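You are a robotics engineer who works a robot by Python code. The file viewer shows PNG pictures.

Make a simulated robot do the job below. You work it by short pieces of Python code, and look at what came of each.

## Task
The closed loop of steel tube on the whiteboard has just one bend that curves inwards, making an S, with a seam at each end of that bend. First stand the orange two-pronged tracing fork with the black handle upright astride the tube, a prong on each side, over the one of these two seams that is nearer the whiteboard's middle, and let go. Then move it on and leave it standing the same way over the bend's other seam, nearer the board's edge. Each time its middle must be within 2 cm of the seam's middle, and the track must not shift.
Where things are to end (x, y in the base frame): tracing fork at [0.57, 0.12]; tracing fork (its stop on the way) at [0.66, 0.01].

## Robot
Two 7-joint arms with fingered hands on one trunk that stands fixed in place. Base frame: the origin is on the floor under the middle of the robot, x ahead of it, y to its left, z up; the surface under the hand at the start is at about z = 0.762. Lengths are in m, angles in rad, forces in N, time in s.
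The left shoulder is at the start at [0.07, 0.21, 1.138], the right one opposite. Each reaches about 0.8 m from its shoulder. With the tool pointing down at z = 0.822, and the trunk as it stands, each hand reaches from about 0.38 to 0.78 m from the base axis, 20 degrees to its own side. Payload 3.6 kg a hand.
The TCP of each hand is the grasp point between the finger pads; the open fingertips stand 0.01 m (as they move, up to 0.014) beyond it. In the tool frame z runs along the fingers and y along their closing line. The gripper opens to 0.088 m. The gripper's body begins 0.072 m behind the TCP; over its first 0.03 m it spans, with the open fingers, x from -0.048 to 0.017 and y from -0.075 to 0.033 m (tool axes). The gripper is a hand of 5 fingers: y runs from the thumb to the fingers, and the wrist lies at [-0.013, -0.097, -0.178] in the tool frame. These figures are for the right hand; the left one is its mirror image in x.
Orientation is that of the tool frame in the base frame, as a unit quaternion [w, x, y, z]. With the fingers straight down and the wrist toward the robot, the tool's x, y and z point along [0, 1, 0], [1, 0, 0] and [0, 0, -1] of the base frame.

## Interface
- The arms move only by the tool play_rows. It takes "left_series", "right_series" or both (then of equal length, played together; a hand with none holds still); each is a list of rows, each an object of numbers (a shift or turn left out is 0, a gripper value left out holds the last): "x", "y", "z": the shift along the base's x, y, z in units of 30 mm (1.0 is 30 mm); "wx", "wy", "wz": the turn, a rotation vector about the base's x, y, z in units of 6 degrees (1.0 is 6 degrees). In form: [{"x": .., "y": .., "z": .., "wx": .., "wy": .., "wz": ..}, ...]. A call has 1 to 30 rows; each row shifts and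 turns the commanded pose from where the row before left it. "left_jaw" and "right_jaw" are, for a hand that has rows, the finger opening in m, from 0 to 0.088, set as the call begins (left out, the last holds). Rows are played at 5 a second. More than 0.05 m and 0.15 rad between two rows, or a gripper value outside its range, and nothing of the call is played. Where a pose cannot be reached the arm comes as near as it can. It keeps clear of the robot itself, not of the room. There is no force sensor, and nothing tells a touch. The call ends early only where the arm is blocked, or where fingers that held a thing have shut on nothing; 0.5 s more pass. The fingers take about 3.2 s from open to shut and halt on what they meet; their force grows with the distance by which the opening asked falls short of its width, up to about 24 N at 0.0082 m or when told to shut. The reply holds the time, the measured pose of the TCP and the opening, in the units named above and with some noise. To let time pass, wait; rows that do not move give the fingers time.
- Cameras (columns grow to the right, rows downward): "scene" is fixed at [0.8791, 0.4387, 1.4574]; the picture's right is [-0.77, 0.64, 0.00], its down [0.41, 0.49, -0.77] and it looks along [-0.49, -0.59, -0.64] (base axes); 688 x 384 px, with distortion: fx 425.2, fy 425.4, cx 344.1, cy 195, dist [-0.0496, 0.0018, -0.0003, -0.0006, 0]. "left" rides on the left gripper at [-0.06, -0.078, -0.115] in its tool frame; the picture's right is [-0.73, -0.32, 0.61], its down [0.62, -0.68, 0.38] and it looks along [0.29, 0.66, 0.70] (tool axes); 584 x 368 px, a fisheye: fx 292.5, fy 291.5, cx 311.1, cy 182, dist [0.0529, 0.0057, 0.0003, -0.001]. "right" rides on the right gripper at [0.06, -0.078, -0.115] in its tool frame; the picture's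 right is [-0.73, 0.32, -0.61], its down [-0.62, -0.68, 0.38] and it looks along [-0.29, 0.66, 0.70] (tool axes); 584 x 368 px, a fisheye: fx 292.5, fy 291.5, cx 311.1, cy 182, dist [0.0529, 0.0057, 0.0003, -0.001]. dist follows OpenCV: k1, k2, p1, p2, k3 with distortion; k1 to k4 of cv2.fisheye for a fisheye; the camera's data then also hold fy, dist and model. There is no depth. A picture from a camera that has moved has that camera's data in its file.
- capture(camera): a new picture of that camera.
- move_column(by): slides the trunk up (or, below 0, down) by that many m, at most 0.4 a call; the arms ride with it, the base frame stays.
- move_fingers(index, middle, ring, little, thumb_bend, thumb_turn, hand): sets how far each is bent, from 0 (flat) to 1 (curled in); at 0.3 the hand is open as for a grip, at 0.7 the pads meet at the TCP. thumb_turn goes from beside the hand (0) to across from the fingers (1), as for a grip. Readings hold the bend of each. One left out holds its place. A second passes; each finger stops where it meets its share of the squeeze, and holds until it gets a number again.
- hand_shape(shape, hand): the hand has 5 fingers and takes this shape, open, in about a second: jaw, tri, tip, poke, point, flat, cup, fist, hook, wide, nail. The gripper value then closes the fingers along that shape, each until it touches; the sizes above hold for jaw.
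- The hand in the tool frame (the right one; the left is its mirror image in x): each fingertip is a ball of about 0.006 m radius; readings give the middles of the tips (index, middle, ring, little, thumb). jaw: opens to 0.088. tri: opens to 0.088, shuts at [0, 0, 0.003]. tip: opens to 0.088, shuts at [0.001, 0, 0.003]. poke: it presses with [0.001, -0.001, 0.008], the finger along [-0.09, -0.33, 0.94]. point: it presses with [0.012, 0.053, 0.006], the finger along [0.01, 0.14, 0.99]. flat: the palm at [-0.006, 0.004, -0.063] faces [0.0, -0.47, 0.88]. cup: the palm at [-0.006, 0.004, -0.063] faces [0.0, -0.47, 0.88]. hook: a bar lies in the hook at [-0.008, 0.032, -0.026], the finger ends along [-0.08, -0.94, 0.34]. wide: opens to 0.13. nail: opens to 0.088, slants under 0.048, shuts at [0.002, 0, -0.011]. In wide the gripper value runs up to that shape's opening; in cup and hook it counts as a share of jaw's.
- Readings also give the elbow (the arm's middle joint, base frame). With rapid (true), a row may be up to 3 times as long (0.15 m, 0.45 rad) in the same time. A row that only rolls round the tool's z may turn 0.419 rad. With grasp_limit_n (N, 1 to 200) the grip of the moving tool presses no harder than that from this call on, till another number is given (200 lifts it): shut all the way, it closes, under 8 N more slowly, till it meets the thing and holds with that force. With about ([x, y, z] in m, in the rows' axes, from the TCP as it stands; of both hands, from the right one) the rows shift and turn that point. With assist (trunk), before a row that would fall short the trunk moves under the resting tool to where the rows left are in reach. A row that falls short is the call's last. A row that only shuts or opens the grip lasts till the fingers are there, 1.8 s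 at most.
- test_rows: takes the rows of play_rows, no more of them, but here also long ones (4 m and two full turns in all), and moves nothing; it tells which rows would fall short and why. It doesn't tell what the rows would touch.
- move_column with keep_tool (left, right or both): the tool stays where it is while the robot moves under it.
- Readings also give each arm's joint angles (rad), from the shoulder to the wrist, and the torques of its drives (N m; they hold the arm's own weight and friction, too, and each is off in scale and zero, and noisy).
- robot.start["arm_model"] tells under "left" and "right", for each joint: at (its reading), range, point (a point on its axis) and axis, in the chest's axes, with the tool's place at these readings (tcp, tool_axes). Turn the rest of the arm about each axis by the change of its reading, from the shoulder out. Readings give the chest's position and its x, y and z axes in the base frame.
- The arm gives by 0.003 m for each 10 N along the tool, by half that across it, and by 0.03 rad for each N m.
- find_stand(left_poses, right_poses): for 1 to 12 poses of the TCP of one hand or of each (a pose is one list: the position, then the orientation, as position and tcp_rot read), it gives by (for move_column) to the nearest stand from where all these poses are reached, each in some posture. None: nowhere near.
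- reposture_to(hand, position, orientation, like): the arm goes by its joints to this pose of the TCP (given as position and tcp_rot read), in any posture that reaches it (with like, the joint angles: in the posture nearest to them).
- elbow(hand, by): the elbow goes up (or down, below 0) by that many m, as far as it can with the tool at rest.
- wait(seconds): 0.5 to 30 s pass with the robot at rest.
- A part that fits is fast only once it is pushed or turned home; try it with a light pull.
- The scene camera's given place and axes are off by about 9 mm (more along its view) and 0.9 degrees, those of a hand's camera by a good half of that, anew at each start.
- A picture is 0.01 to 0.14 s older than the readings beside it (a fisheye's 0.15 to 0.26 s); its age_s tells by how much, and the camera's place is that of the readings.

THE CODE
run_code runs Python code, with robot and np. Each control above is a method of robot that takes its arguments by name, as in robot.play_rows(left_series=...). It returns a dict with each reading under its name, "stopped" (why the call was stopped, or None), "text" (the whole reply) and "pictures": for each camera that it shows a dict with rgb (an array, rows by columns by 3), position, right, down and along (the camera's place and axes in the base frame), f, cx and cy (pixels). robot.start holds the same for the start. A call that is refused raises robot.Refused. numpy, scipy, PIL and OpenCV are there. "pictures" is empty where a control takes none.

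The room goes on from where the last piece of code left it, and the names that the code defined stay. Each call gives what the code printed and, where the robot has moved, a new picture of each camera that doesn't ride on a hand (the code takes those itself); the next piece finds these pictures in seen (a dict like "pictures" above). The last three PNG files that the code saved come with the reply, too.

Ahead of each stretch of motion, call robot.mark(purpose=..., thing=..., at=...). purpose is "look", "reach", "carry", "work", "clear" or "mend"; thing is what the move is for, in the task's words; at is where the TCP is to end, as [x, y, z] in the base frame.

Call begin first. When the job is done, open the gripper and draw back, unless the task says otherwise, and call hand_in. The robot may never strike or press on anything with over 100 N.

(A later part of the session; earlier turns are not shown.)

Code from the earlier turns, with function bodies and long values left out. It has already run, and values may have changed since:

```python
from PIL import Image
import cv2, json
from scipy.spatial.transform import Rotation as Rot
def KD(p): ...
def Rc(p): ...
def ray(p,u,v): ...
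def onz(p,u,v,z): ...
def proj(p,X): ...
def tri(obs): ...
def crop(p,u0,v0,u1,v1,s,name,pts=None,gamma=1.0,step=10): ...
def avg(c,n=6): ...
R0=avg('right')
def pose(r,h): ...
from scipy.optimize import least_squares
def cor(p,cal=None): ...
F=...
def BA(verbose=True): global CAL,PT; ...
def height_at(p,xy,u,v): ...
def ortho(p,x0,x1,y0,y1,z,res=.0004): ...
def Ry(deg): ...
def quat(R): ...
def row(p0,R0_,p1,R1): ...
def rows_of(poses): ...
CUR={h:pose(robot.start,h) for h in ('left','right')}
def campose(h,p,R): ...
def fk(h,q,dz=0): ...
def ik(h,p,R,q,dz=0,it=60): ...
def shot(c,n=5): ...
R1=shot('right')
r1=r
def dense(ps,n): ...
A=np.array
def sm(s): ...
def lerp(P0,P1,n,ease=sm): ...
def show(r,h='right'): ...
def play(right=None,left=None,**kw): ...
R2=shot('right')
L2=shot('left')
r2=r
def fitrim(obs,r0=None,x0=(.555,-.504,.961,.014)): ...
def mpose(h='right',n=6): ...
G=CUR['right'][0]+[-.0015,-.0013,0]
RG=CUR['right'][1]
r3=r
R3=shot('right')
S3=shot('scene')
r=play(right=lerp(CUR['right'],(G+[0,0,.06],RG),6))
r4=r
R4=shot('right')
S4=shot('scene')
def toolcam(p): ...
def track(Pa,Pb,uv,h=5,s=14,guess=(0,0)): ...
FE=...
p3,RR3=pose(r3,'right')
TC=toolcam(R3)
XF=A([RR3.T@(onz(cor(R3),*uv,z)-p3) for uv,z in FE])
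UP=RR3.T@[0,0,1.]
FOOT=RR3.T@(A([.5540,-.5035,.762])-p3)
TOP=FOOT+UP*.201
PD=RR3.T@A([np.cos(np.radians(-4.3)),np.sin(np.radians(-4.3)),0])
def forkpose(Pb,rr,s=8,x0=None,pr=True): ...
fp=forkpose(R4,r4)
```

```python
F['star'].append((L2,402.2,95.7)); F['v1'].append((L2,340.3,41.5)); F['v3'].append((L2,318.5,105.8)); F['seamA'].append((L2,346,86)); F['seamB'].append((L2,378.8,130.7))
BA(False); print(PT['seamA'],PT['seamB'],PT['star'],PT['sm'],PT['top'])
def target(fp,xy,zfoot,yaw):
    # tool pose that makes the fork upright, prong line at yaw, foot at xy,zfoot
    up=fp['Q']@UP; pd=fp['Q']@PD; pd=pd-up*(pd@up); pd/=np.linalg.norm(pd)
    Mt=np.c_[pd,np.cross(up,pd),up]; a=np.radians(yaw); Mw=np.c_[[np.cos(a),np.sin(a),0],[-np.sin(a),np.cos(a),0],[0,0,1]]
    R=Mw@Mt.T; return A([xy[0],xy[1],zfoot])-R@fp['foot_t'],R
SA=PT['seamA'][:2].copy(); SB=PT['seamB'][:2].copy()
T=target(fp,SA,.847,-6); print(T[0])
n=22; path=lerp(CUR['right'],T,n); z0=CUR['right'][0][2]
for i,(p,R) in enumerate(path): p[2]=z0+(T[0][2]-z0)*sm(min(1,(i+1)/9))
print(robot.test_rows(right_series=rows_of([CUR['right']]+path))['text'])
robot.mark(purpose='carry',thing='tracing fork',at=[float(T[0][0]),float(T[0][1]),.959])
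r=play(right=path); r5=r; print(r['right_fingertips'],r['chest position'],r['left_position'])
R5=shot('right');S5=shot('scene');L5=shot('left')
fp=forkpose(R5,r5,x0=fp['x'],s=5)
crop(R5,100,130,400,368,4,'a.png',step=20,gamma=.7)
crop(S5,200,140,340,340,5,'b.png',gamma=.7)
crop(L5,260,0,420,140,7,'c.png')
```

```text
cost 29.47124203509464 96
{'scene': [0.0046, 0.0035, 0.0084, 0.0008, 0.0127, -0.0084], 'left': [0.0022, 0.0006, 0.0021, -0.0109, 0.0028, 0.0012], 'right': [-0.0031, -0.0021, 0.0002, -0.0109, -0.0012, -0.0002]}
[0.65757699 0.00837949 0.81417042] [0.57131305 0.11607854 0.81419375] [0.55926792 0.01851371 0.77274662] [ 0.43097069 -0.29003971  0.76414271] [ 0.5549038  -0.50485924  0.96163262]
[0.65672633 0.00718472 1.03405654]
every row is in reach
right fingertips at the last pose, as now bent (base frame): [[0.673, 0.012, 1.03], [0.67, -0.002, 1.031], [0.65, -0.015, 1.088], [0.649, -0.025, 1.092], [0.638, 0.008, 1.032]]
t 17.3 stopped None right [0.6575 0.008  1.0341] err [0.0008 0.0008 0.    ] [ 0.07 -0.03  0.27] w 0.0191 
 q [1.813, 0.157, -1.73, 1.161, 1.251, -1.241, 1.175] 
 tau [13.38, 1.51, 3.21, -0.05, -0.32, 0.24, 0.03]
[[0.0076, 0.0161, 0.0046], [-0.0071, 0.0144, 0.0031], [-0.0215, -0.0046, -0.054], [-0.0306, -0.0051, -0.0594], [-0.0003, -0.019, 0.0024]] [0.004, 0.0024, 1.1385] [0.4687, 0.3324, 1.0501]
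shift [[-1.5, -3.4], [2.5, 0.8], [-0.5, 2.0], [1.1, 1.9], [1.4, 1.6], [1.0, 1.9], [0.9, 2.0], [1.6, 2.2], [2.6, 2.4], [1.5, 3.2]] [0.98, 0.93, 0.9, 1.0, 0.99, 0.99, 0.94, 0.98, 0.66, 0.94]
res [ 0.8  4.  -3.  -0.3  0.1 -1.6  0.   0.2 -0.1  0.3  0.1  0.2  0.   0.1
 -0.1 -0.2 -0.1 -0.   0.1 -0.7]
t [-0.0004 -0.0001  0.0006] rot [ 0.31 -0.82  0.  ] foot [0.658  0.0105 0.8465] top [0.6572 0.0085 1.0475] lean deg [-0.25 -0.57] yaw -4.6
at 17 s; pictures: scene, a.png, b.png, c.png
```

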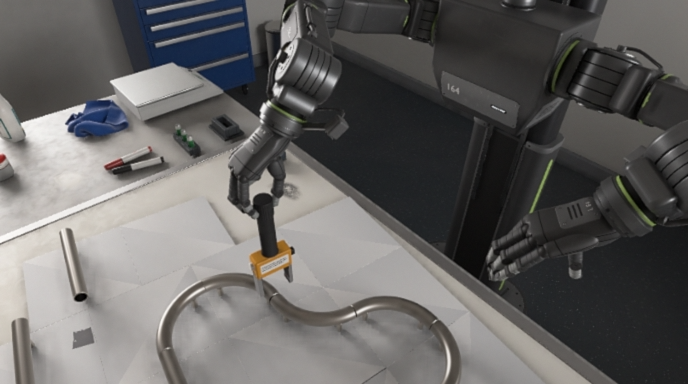

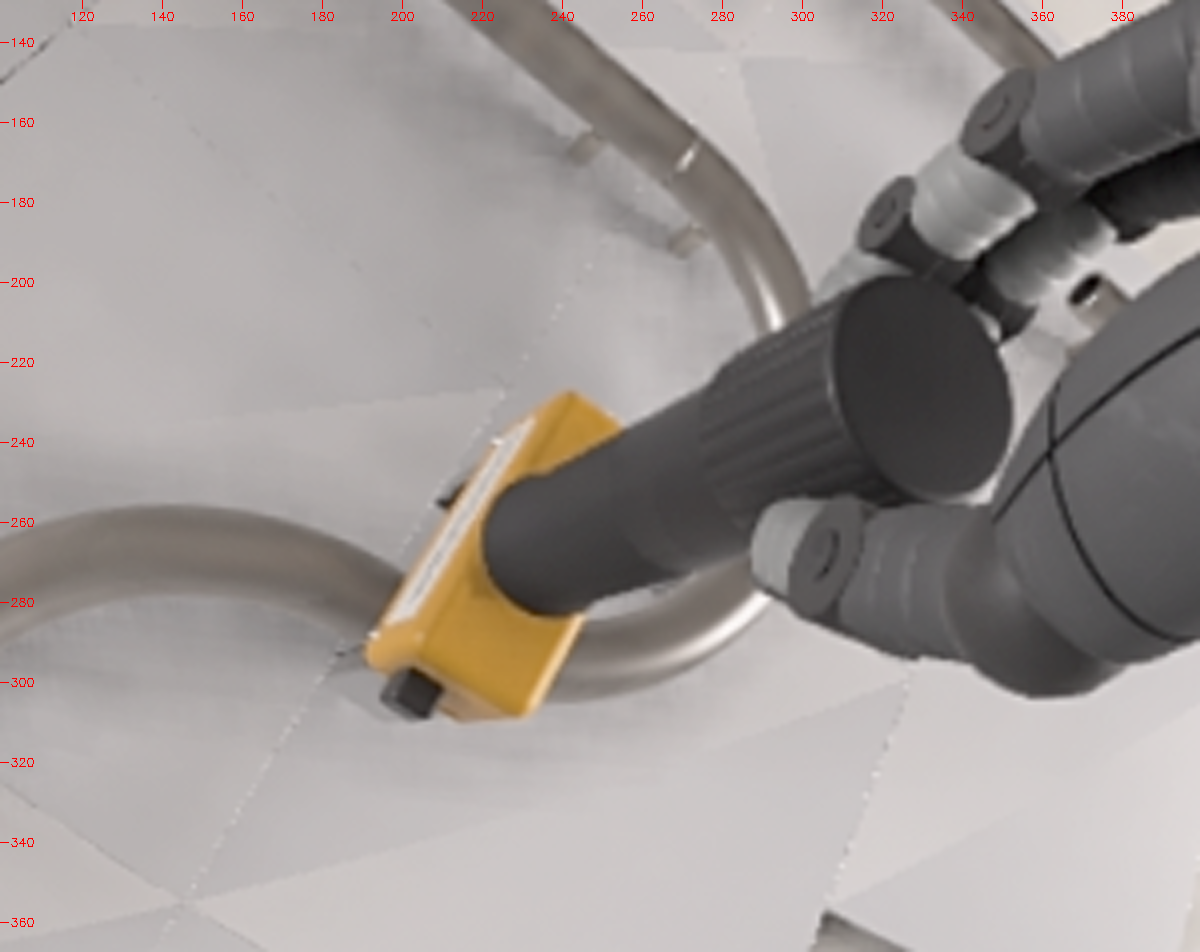

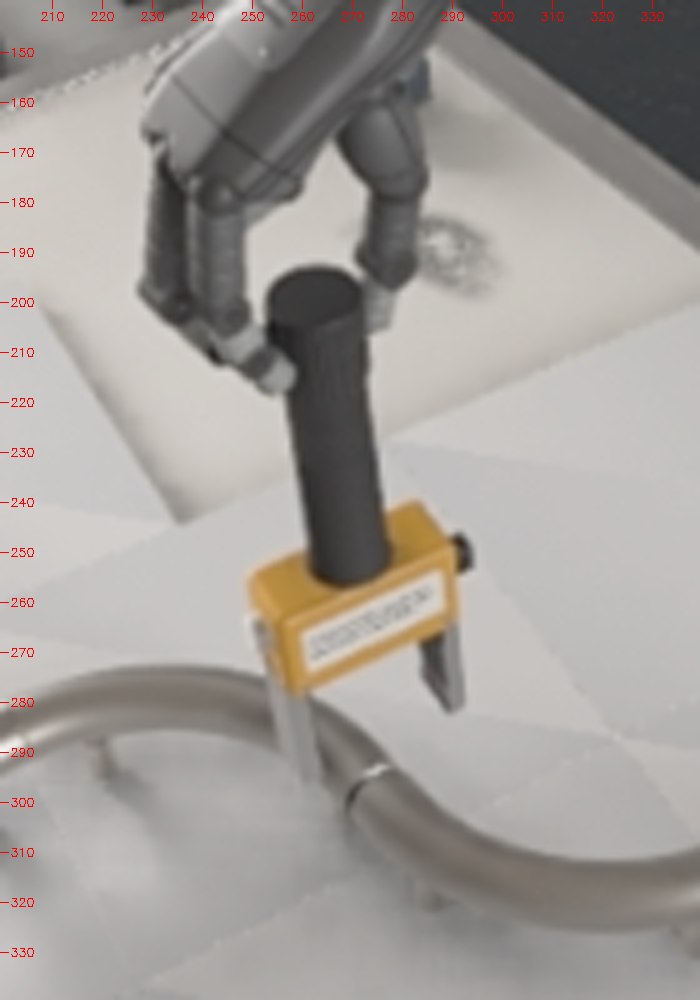

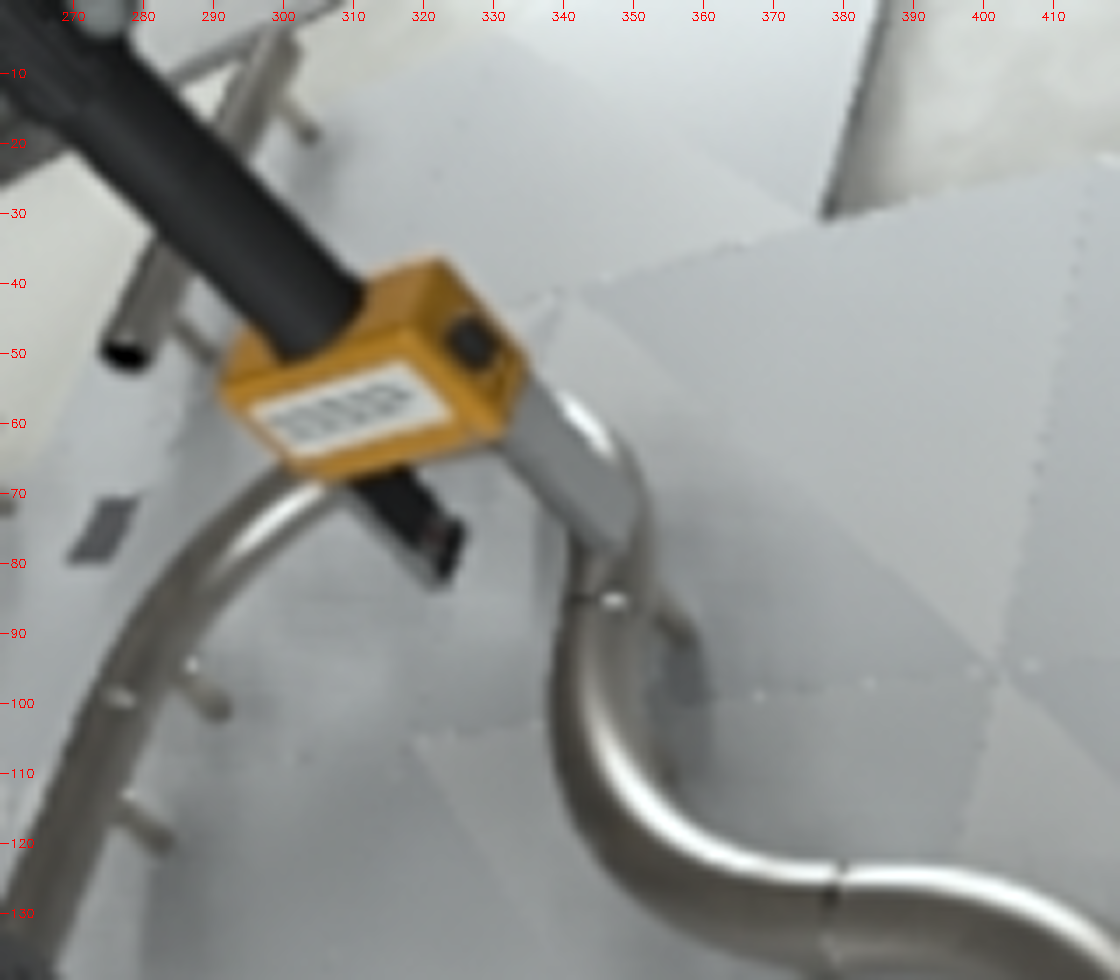

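```python
F['star'].append((R5,146.3,355.3)); F['v3'].append((R5,226,226)); F['v1'].append((R5,326,299.5)); F['c1'].append((R5,305.7,357))
F['star'].append((L5,402.2,95.7)); F['c1'].append((L5,376.7,31.3))
F['l1']=[(S5,258.7,265.3),(L5,295,57.7)];F['l2']=[(S5,287.5,253.3),(L5,317.7,51)];F['l3']=[(S5,288.3,261.5),(L5,324.7,59)];F['l4']=[(S5,260,273.7),(L5,302.7,65.3)]
F['fi']=[(S5,264,295.3),(L5,323.5,83),(R5,208.5,255)]
F['no']=[(S5,292.7,280.7),(L5,348.3,78.5),(R5,182,297)]
F['top5']=[(S5,262.5,198.8),(R5,330,226.3)]
BA(False)
for k in ['seamA','seamB','star','v3','sm','top','l1','l2','l3','l4','fi','no','top5']: print(k,PT[k].round(4),[ (proj(cor(p),PT[k])[0]-[u,v]).round(1).tolist() for p,u,v in F[k]])
def wire(foot,up,yaw):
    a=np.radians(yaw); e1=A([np.cos(a),np.sin(a),0]); e1=e1-up*(e1@up); e2=np.cross(up,e1); L=[]
    def box(x0,x1,w,z0,z1):
        c=[foot+e1*x+e2*y+up*z for z in (z0,z1) for x,y in ((x0,-w),(x1,-w),(x1,w),(x0,w))]
        for i in range(4): L.extend([(c[i],c[(i+1)%4]),(c[4+i],c[4+(i+1)%4]),(c[i],c[i+4])])
    box(.025,.031,.011,0,.054);box(-.031,-.025,.011,0,.054);box(-.032,.032,.014,.054,.09)
    c=[foot+up*.2+.014*(e1*np.cos(t)+e2*np.sin(t)) for t in np.linspace(0,2*np.pi,17)]; L+=list(zip(c[:-1],c[1:])); return L
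def over(p,box,s,L,gamma=.7):
    crop(p,*box,s,'/tmp/_t.jpg',gamma=gamma,step=20); a=np.array(Image.open('/tmp/_t.jpg')); q=cor(p)
    for X in L:
        uv=((proj(q,A(X))-box[:2]+.5)*s).astype(int); cv2.line(a,tuple(map(int,uv[0])),tuple(map(int,uv[1])),(0,255,0),1)
    return a
def ring(c,yaw,r=.012):
    a=np.radians(yaw); P_=[c+r*(A([np.cos(a),np.sin(a),0])*np.cos(t)+A([0,0,1])*np.sin(t)) for t in np.linspace(0,2*np.pi,17)]; return list(zip(P_[:-1],P_[1:]))
Lw=wire(fp['foot'],fp['up'],fp['yaw'])+ring(PT['seamA'],-6)
Image.fromarray(np.hstack([over(S5,(230,185,320,325),6,Lw),over(L5,(275,0,375,140),6,Lw),over(R5,(160,190,270,330),6,Lw)])).save('a.png')
```

```text
cost 38.1161907029235 119
{'scene': [0.0031, 0.0045, 0.0075, 0.0018, 0.0145, -0.0066], 'left': [0.0026, 0.0006, 0.0013, -0.009, 0.0014, 0.003], 'right': [-0.0039, -0.0024, -0.001, -0.0122, 0.0019, -0.0003]}
seamA [0.6579 0.008  0.8141] [[2.6, -0.5], [0.5, 0.0], [0.9, -0.1], [-0.8, 3.3]]
seamB [0.5717 0.1158 0.8143] [[-1.7, -0.4], [0.0, 0.3], [0.2, -0.7], [1.1, 0.5]]
star [0.5598 0.0179 0.7729] [[0.1, -0.0], [0.3, -0.9], [-0.2, -0.1], [-0.6, 0.1], [-0.8, -0.1], [0.5, -0.7]]
v3 [ 0.7576 -0.0035  0.7733] [[-0.7, -0.3], [-0.3, 0.3], [-0.5, 0.4], [-0.1, 0.7]]
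sm [ 0.4305 -0.29    0.7645] [[0.6, 0.0], [0.2, -0.1]]
top [ 0.5541 -0.5042  0.9625] [[-0.3, -0.1], [-0.1, 0.0]]
l1 [0.6855 0.0184 0.9304] [[0.1, 0.4], [-0.0, -0.4]]
l2 [0.6351 0.025  0.9298] [[-0.0, -0.0], [0.0, 0.0]]
l3 [0.6354 0.0254 0.9101] [[0.0, 0.0], [-0.0, -0.0]]
l4 [0.6856 0.0181 0.9094] [[0.1, 0.5], [-0.0, -0.6]]
fi [0.6835 0.0155 0.8498] [[0.4, -0.2], [0.4, 0.3], [0.3, -0.3]]
no [0.6297 0.0214 0.8505] [[-0.6, 0.4], [-0.7, -0.1], [-0.3, 0.6]]
top5 [0.6577 0.0087 1.0486] [[-0.2, -0.2], [-0.1, 0.0]]
at 17 s; pictures: a.png
```

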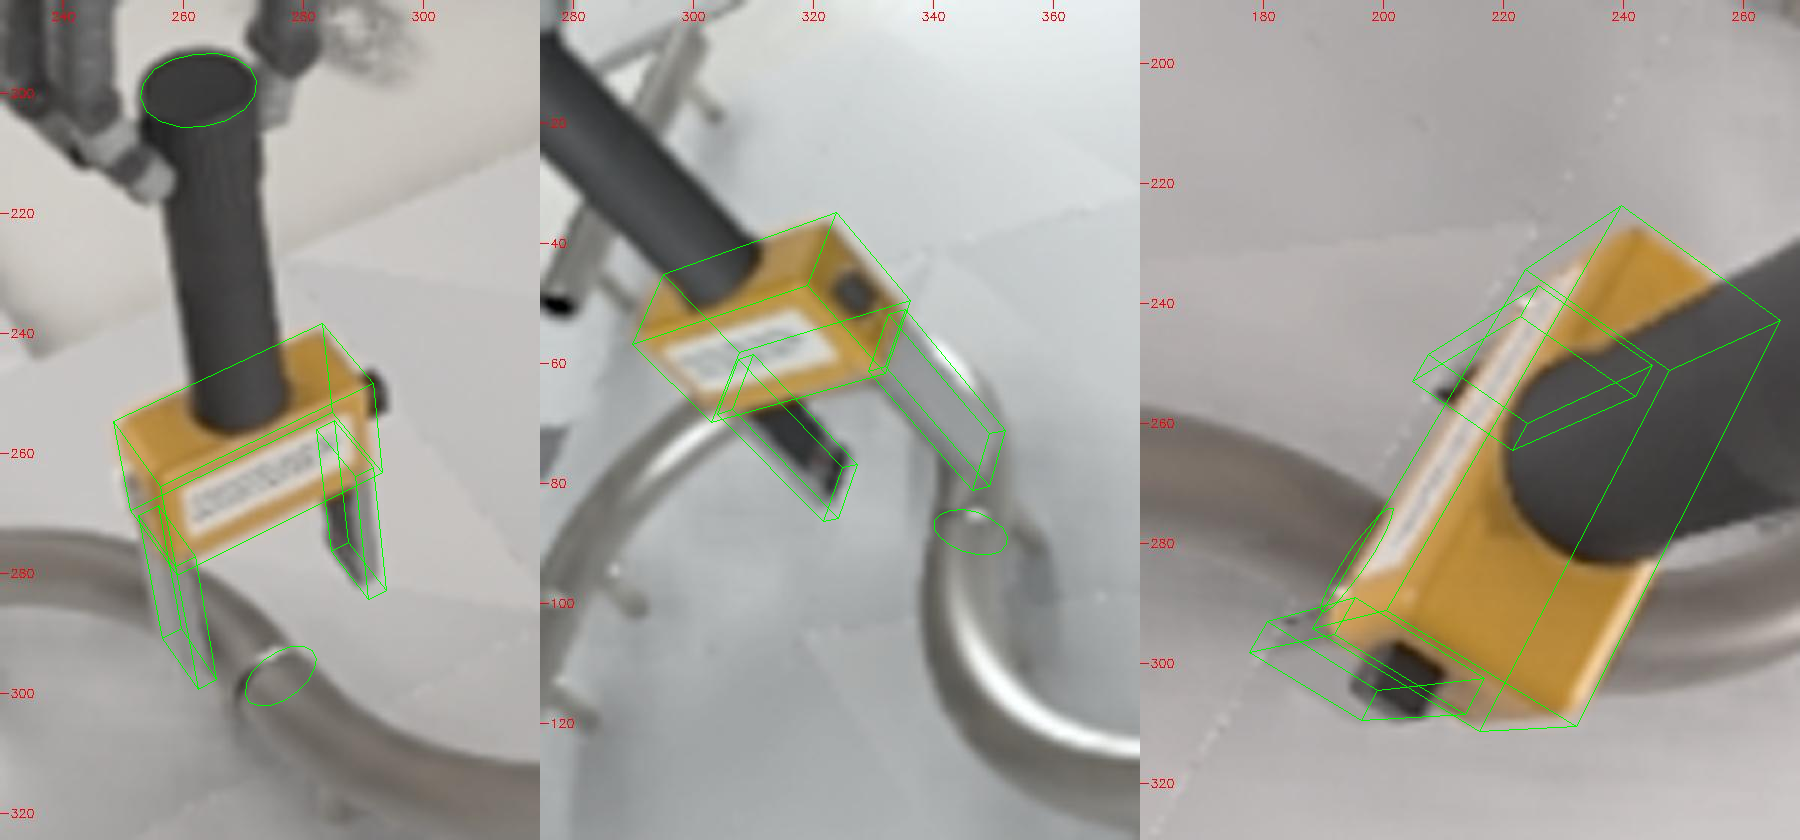

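```python
p,R=CUR['right']; T=(A([p[0],p[1],.957]),R)
robot.mark(purpose='carry',thing='tracing fork',at=T[0].tolist())
r=play(right=lerp(CUR['right'],T,11,ease=lambda s:sm(1-(1-s)**1.3))); r6=r; print(r['right_fingertips'],r['chest position'],r['left_position'])
R6=shot('right');S6=shot('scene');L6=shot('left')
fp5=fp; fp=forkpose(R6,r6,x0=fp['x'],s=3)
crop(R6,140,170,380,340,5,'a.png',step=20,gamma=.7)
crop(S6,230,220,340,350,7,'b.png',gamma=.7)
crop(L6,290,20,410,130,8,'c.png')
```

```text
t 19.8 stopped None right [0.6557 0.0066 0.9591] err [-0.001  -0.0006  0.0021] [-0.    0.05 -0.14] w 0.0187 
 q [1.712, 0.161, -1.81, 1.197, 1.157, -1.148, 1.285] 
 tau [11.73, 0.62, 2.57, 0.08, -0.08, 0.15, -0.02]
[[0.0072, 0.0165, 0.0039], [-0.008, 0.0139, 0.0033], [-0.0215, -0.0046, -0.054], [-0.0306, -0.0051, -0.0594], [-0.0007, -0.0194, 0.0026]] [0.0036, 0.0016, 1.1381] [0.4685, 0.3332, 1.0494]
shift [[-1.1, -3.0], [0.2, -3.0], [-0.4, 2.0], [1.2, 1.8], [1.6, 1.2], [1.4, 1.2], [1.1, 1.6], [2.0, 1.9], [2.1, 2.0], [4.2, -0.9]] [0.98, 0.92, 0.89, 0.99, 0.99, 1.0, 0.92, 0.99, 0.76, 0.66]
res [ 0.4  0.3 -0.7  0.1  0.1 -4.6  0.2 -0.2  0.   0.1 -0.   0.3  0.   0.
 -0.2 -0.2 -0.   0.  -0.2  0.4]
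t [ 0.0005  0.0009 -0.    ] rot [ 0.71 -1.24  0.08] foot [0.6555 0.0083 0.7722] top [0.6565 0.008  0.9732] lean deg [ 0.27 -0.1 ] yaw -5.1
at 20 s; pictures: scene, a.png, b.png, c.png
```

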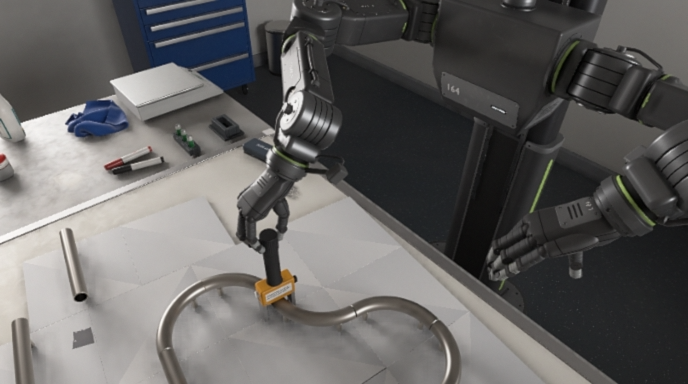

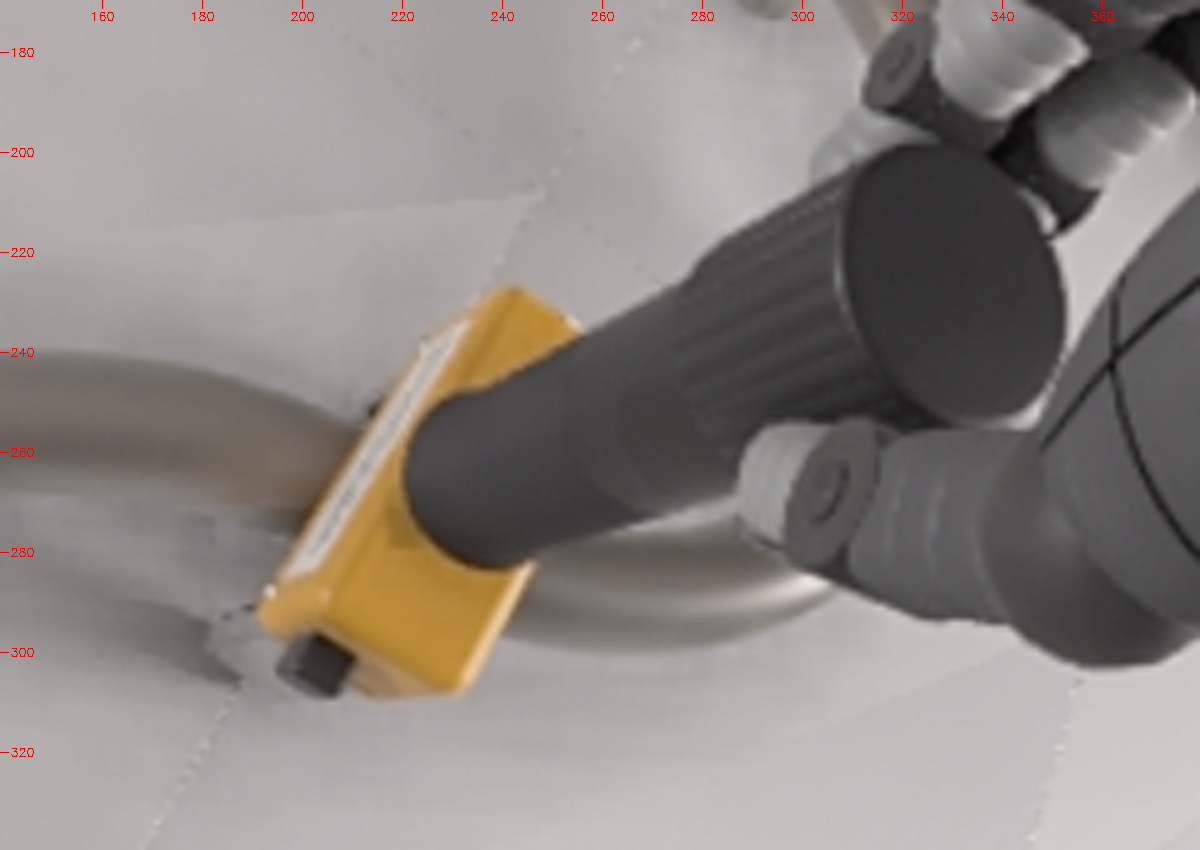

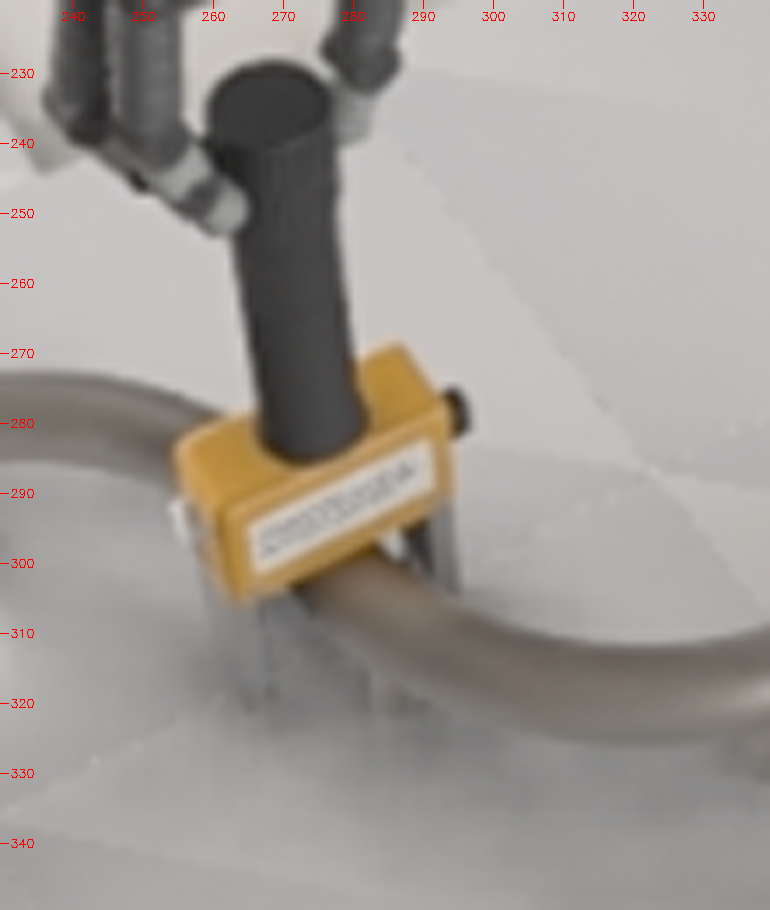

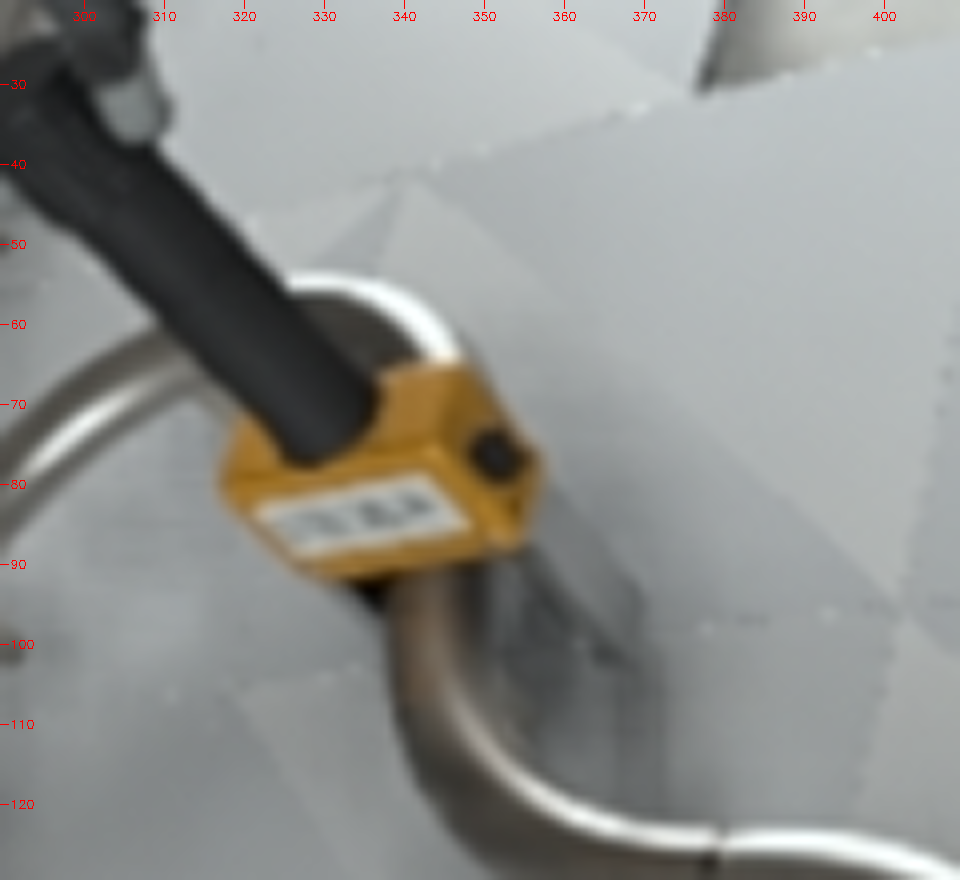

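```python
p,R=CUR['right']; T=(p+[0,0,.0015],R)
robot.mark(purpose='clear',thing='tracing fork',at=T[0].tolist())
r=play(right=[CUR['right']]+lerp(CUR['right'],T,8),right_jaw=.075)
r=robot.wait(seconds=1.5); show(r); r7=r; print(r['right_fingertips'])
R7=shot('right');S7=shot('scene');L7=shot('left')
fp=forkpose(R7,r7,x0=fp['x'],s=4)
crop(R7,140,140,420,350,4,'a.png',step=20,gamma=.7)
crop(S7,210,190,340,350,6,'b.png',gamma=.7)
crop(L7,250,0,410,130,7,'c.png')
```

```text
t 22.9 stopped None right [0.655  0.007  0.9577] err [-0.0017 -0.0002 -0.0008] [-0.    0.05 -0.14] w 0.0772 
 q [1.71, 0.162, -1.81, 1.201, 1.155, -1.148, 1.286] 
 tau [12.8, 1.27, 2.86, 0.02, -0.15, 0.11, -0.02]
t 24.4 stopped None right [0.655  0.007  0.9577] err [-0.0017 -0.0002 -0.0008] [-0.    0.05 -0.14] w 0.0772 
 q [1.71, 0.162, -1.81, 1.201, 1.155, -1.148, 1.286] 
 tau [12.81, 0.86, 3.02, 0.26, -0.19, 0.11, 0.01]
[[0.0073, 0.0435, 0.0041], [-0.0079, 0.0439, 0.0025], [-0.0208, -0.0057, -0.0462], [-0.0315, -0.0066, -0.052], [0.0006, -0.0434, 0.0025]]
shift [[0.4, 0.0], [0.5, 0.0], [1.4, -4.0], [2.4, 1.2], [2.5, 1.2], [2.5, 1.1], [2.6, 1.0], [2.8, 1.6], [3.5, 1.2], [0.6, 3.2]] [0.96, 0.35, 0.76, 1.0, 1.0, 0.99, 0.92, 0.99, 0.77, 0.71]
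res [ 0.  -0.   0.   0.   0.   0.4  0.1  0.   0.2  0.  -0.   0.1 -0.1  0.
 -0.1 -0.1 -0.1  0.   0.3 -0.2]
t [ 0.0002 -0.0008 -0.0016] rot [-0.33 -1.2   0.05] foot [0.6565 0.0084 0.7724] top [0.6539 0.0082 0.9733] lean deg [-0.76 -0.05] yaw -5.1
at 24 s; pictures: scene, a.png, b.png, c.png
```

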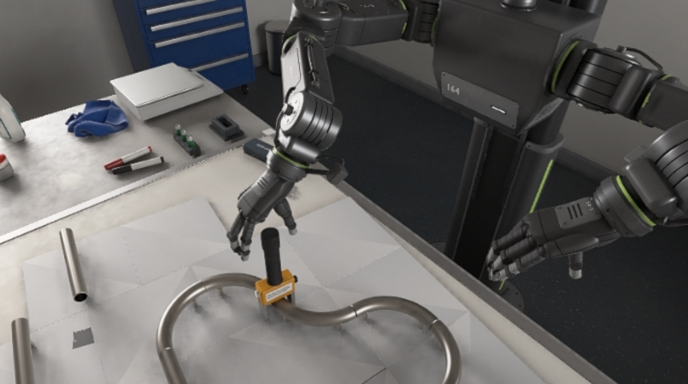

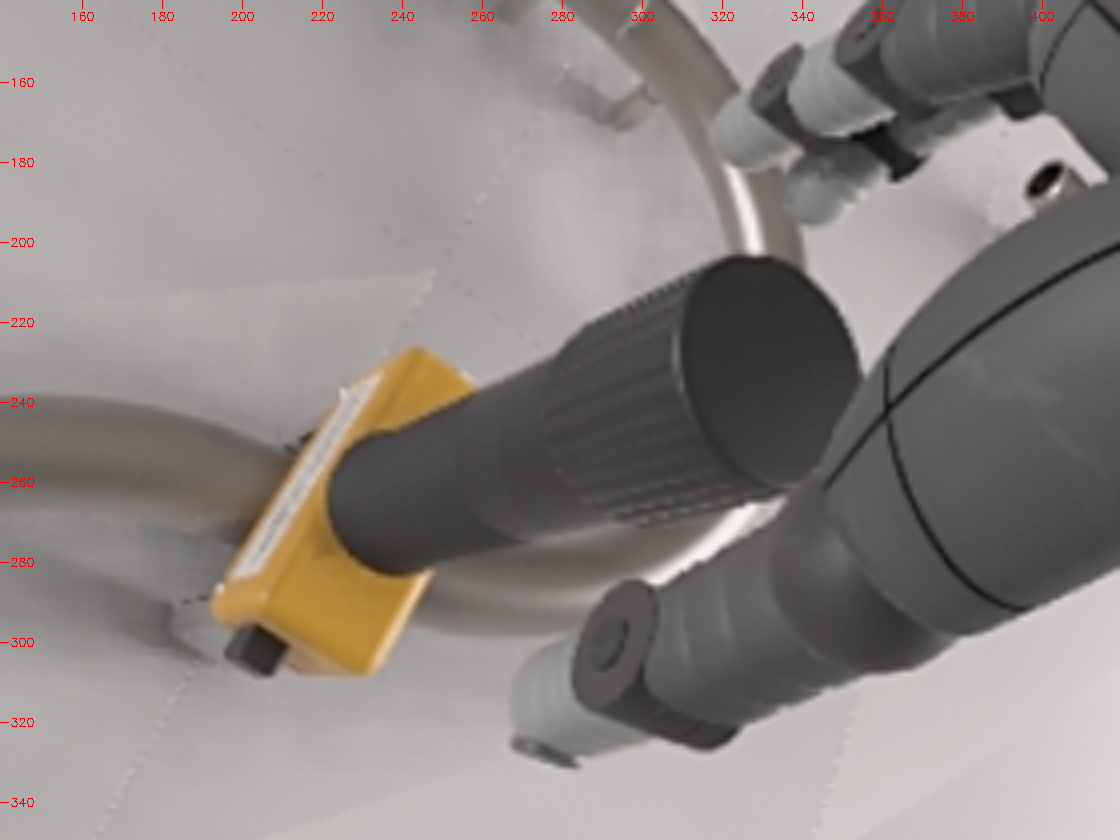

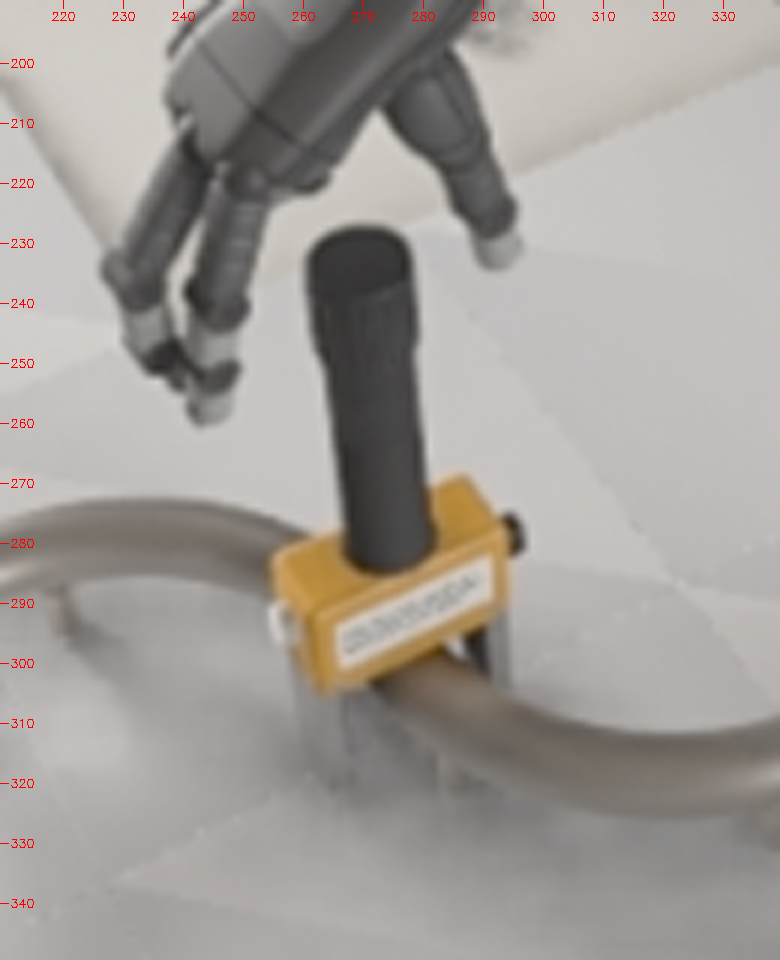

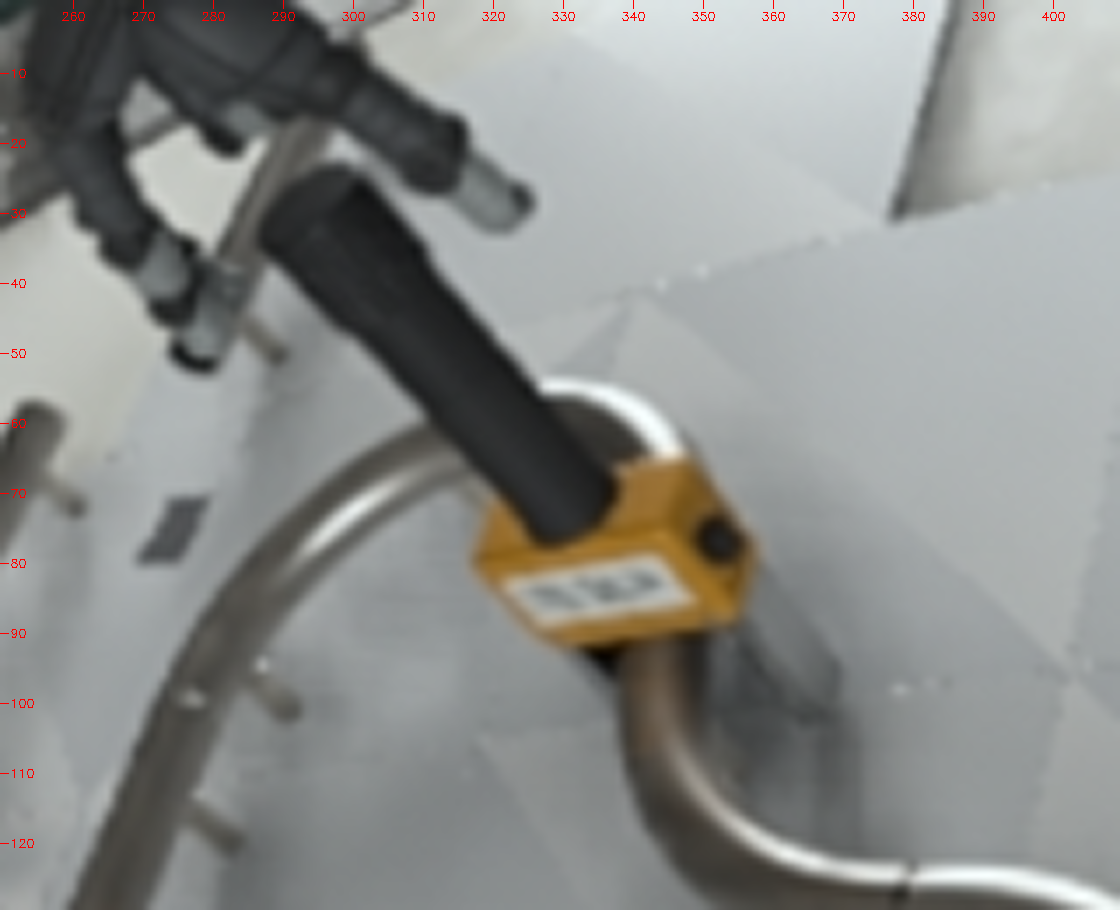

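```python
p,R=CUR['right']; T=(p+[-.001,0,0],R)
robot.mark(purpose='reach',thing='tracing fork',at=T[0].tolist())
r=play(right=[T]*12,right_jaw=0.0); r8=r; print(r['right_fingertips'])
R8=shot('right');S8=shot('scene')
fp=forkpose(R8,r8,x0=fp['x'],s=4)
crop(R8,140,140,420,350,4,'a.png',step=20,gamma=.7)
crop(S8,210,190,340,350,6,'b.png',gamma=.7)
SB=PT['seamB'][:2].copy()
TB=target(fp,SB,.845,83.5+1.0); print(TB[0])
p0,Ra=CUR['right']; w=Rot.from_matrix(TB[1]@Ra.T).as_rotvec(); n=24; path=[]
for i in range(1,n+1):
    h=sm(min(1,i/8)); s=sm(max(0,(i-6)/(n-6)))
    q=p0+(TB[0]-p0)*s; q[2]=p0[2]+(TB[0][2]-p0[2])*h
    path.append((q,Rot.from_rotvec(w*s).as_matrix()@Ra))
rs=rows_of([CUR['right']]+path); print(max(np.linalg.norm([x['wx'],x['wy'],x['wz']])*np.radians(6) for x in rs))
print(robot.test_rows(right_series=rs+[{'z':-1.25},{'z':-1.25},{'z':1.5},{'z':1.5}])['text'])
```

```text
t 27.4 stopped None right [0.6557 0.0078 0.9577] err [-0.      0.0006 -0.0008] [-0.    0.05 -0.14] w 0.0192 
 q [1.712, 0.162, -1.81, 1.206, 1.154, -1.15, 1.29] 
 tau [12.98, 1.18, 3.02, 0.08, -0.12, 0.11, -0.02]
[[0.0069, 0.0153, 0.0023], [-0.0088, 0.0132, 0.0024], [-0.0213, -0.0068, -0.0497], [-0.0304, -0.0078, -0.0553], [-0.0005, -0.0195, 0.003]]
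shift [[0.5, -1.6], [1.9, -0.5], [2.2, -1.2], [2.9, 0.0], [2.8, 0.2], [2.9, 0.0], [3.1, 0.1], [2.8, 0.2], [3.5, 0.1], [0.8, 3.1]] [0.98, 0.94, 0.84, 0.99, 0.99, 1.0, 0.92, 0.98, 0.76, 0.66]
res [ 0.5  0.3 -0.7 -0.5  0.   0.1 -0.1  0.1  0.2 -0.   0.   0.1 -0.1 -0.2
 -0.   0.1 -0.   0.   0.3 -0.3]
t [ 0.0005 -0.0005 -0.0023] rot [-0.52 -1.15  0.31] foot [0.6582 0.0095 0.773 ] top [0.6548 0.0093 0.974 ] lean deg [-0.96 -0.08] yaw -5.3
[0.57315238 0.11641313 1.02966904]
0.12994618429986343
every row is in reach
right fingertips at the last pose, as now bent (base frame): [[0.568, 0.132, 1.042], [0.582, 0.128, 1.041], [0.595, 0.109, 1.094], [0.604, 0.107, 1.099], [0.571, 0.096, 1.042]]
at 27 s; pictures: scene, a.png, b.png
```

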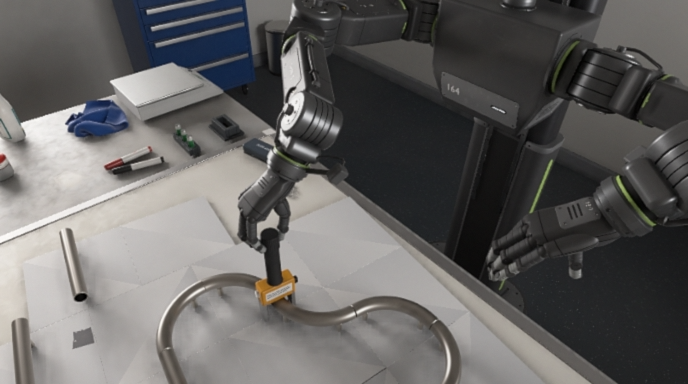

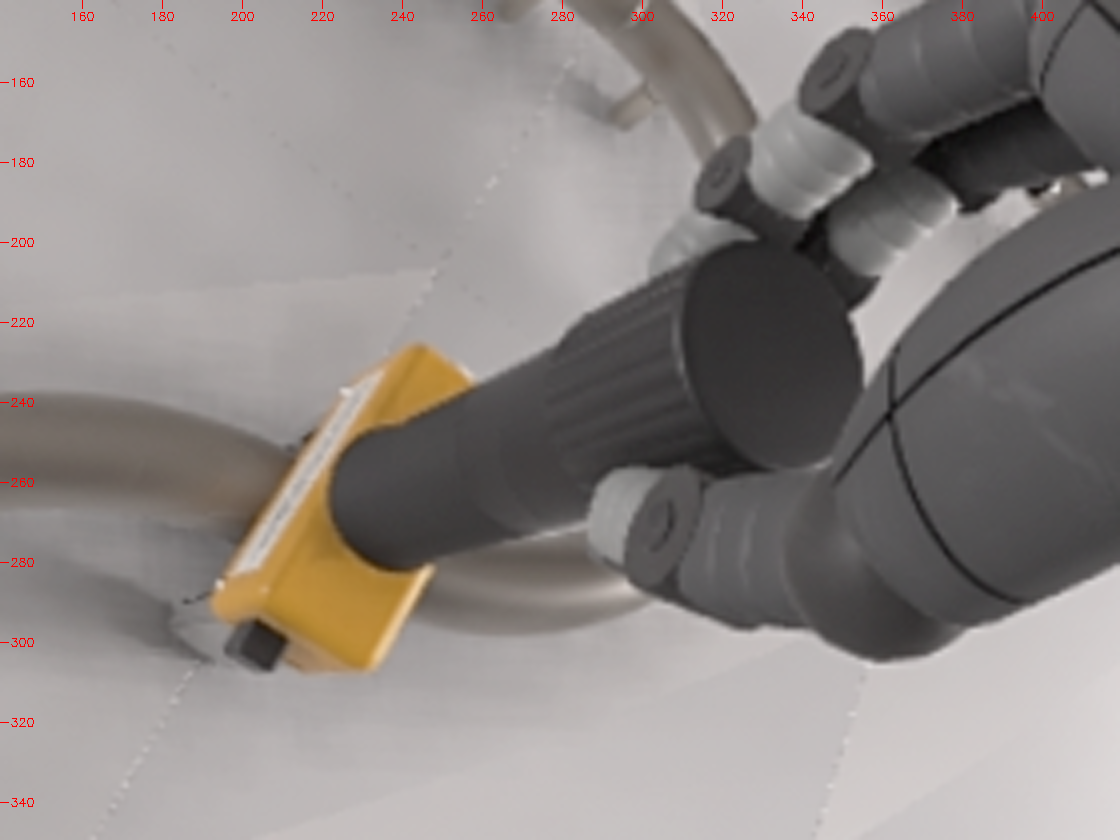

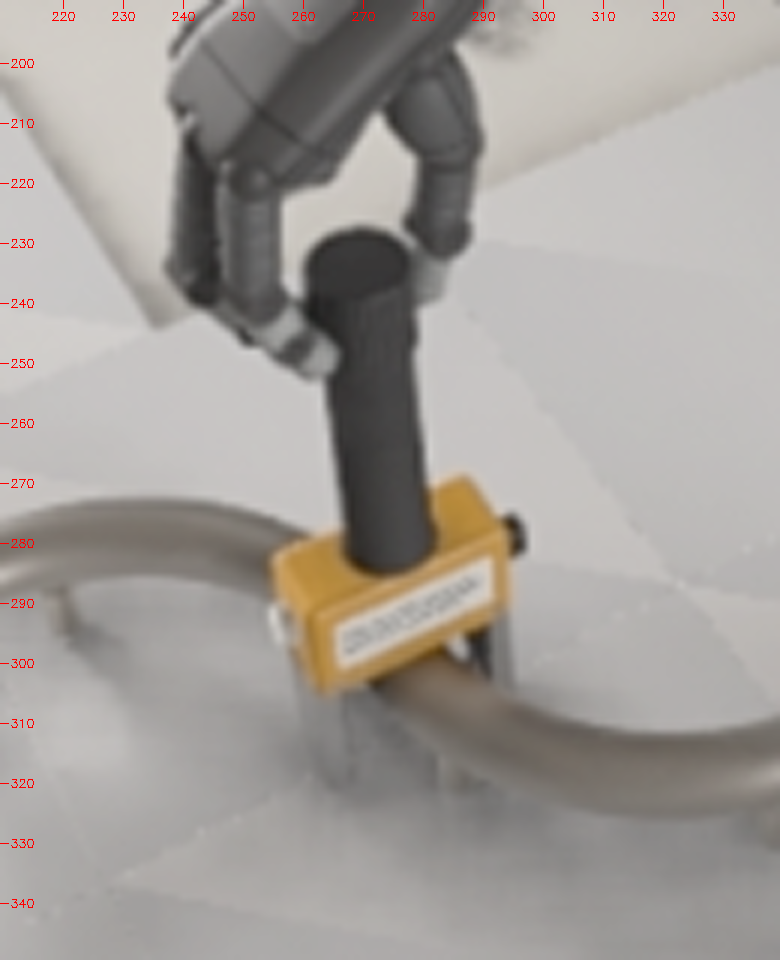

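```python
robot.mark(purpose='carry',thing='tracing fork',at=[float(TB[0][0]),float(TB[0][1]),.957])
r=play(right=path); r9=r; print(r['right_fingertips'])
R9=shot('right');S9=shot('scene');L9=shot('left')
fp=forkpose(R9,r9,x0=fp['x'],s=5)
def wire(foot,up,yaw):
    a=np.radians(yaw); e1=A([np.cos(a),np.sin(a),0]); e1=e1-up*(e1@up); e2=np.cross(up,e1); L=[]; foot=foot+up*.003
    def box(x0,x1,w,z0,z1):
        c=[foot+e1*x+e2*y+up*z for z in (z0,z1) for x,y in ((x0,-w),(x1,-w),(x1,w),(x0,w))]
        for i in range(4): L.extend([(c[i],c[(i+1)%4]),(c[4+i],c[4+(i+1)%4]),(c[i],c[i+4])])
    box(.024,.030,.01,0,.053);box(-.03,-.024,.01,0,.053);box(-.031,.031,.013,.053,.088)
    c=[foot+up*.198+.014*(e1*np.cos(t)+e2*np.sin(t)) for t in np.linspace(0,2*np.pi,17)]; L+=list(zip(c[:-1],c[1:])); return L
Lw=wire(fp['foot'],fp['up'],fp['yaw'])+ring(PT['seamB'],84)
Image.fromarray(np.hstack([over(S9,(310,190,400,335),6,Lw),over(L9,(295,10,405,155),6,Lw),over(R9,(160,190,270,335),6,Lw)])).save('a.png')
crop(R9,0,0,584,368,2,'b.png',step=20)
```

```text
t 32.7 stopped None right [0.5731 0.1152 1.0299] err [-0.0001 -0.0012  0.0002] [-0.12  0.29  0.26] w 0.018 
 q [1.62, 0.021, -1.377, 0.92, 1.861, -1.236, -0.607] 
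 tau [13.24, 0.57, 3.11, 1.15, 0.47, 0.32, -0.05]
[[0.0069, 0.0153, 0.0023], [-0.0075, 0.0135, 0.0044], [-0.0208, -0.0043, -0.0546], [-0.0306, -0.0049, -0.0593], [-0.0005, -0.0195, 0.003]]
shift [[0.9, 3.0], [4.0, 3.0], [1.4, 0.4], [1.2, 0.4], [4.2, 1.2], [-0.1, 1.9], [3.5, 3.0], [1.2, 1.6], [1.4, 1.1], [1.5, 1.1]] [0.88, 0.81, 0.95, 0.99, 0.74, 0.98, 0.88, 0.95, 0.83, 0.92]
res [ 0.5 -0.2 -2.7 -0.2  0.   2.2  0.1  1.2 -0.3  0.   1.5 -0.3 -2.1 -1.5
  0.1 -0.1 -0.   0.3 -0.1  0. ]
t [-0.0012 -0.0009 -0.0002] rot [-0.19 -0.2   0.17] foot [0.5691 0.1128 0.8432] top [0.5735 0.1141 1.0441] lean deg [1.26 0.37] yaw 84.9
at 33 s; pictures: scene, a.png, b.png
```

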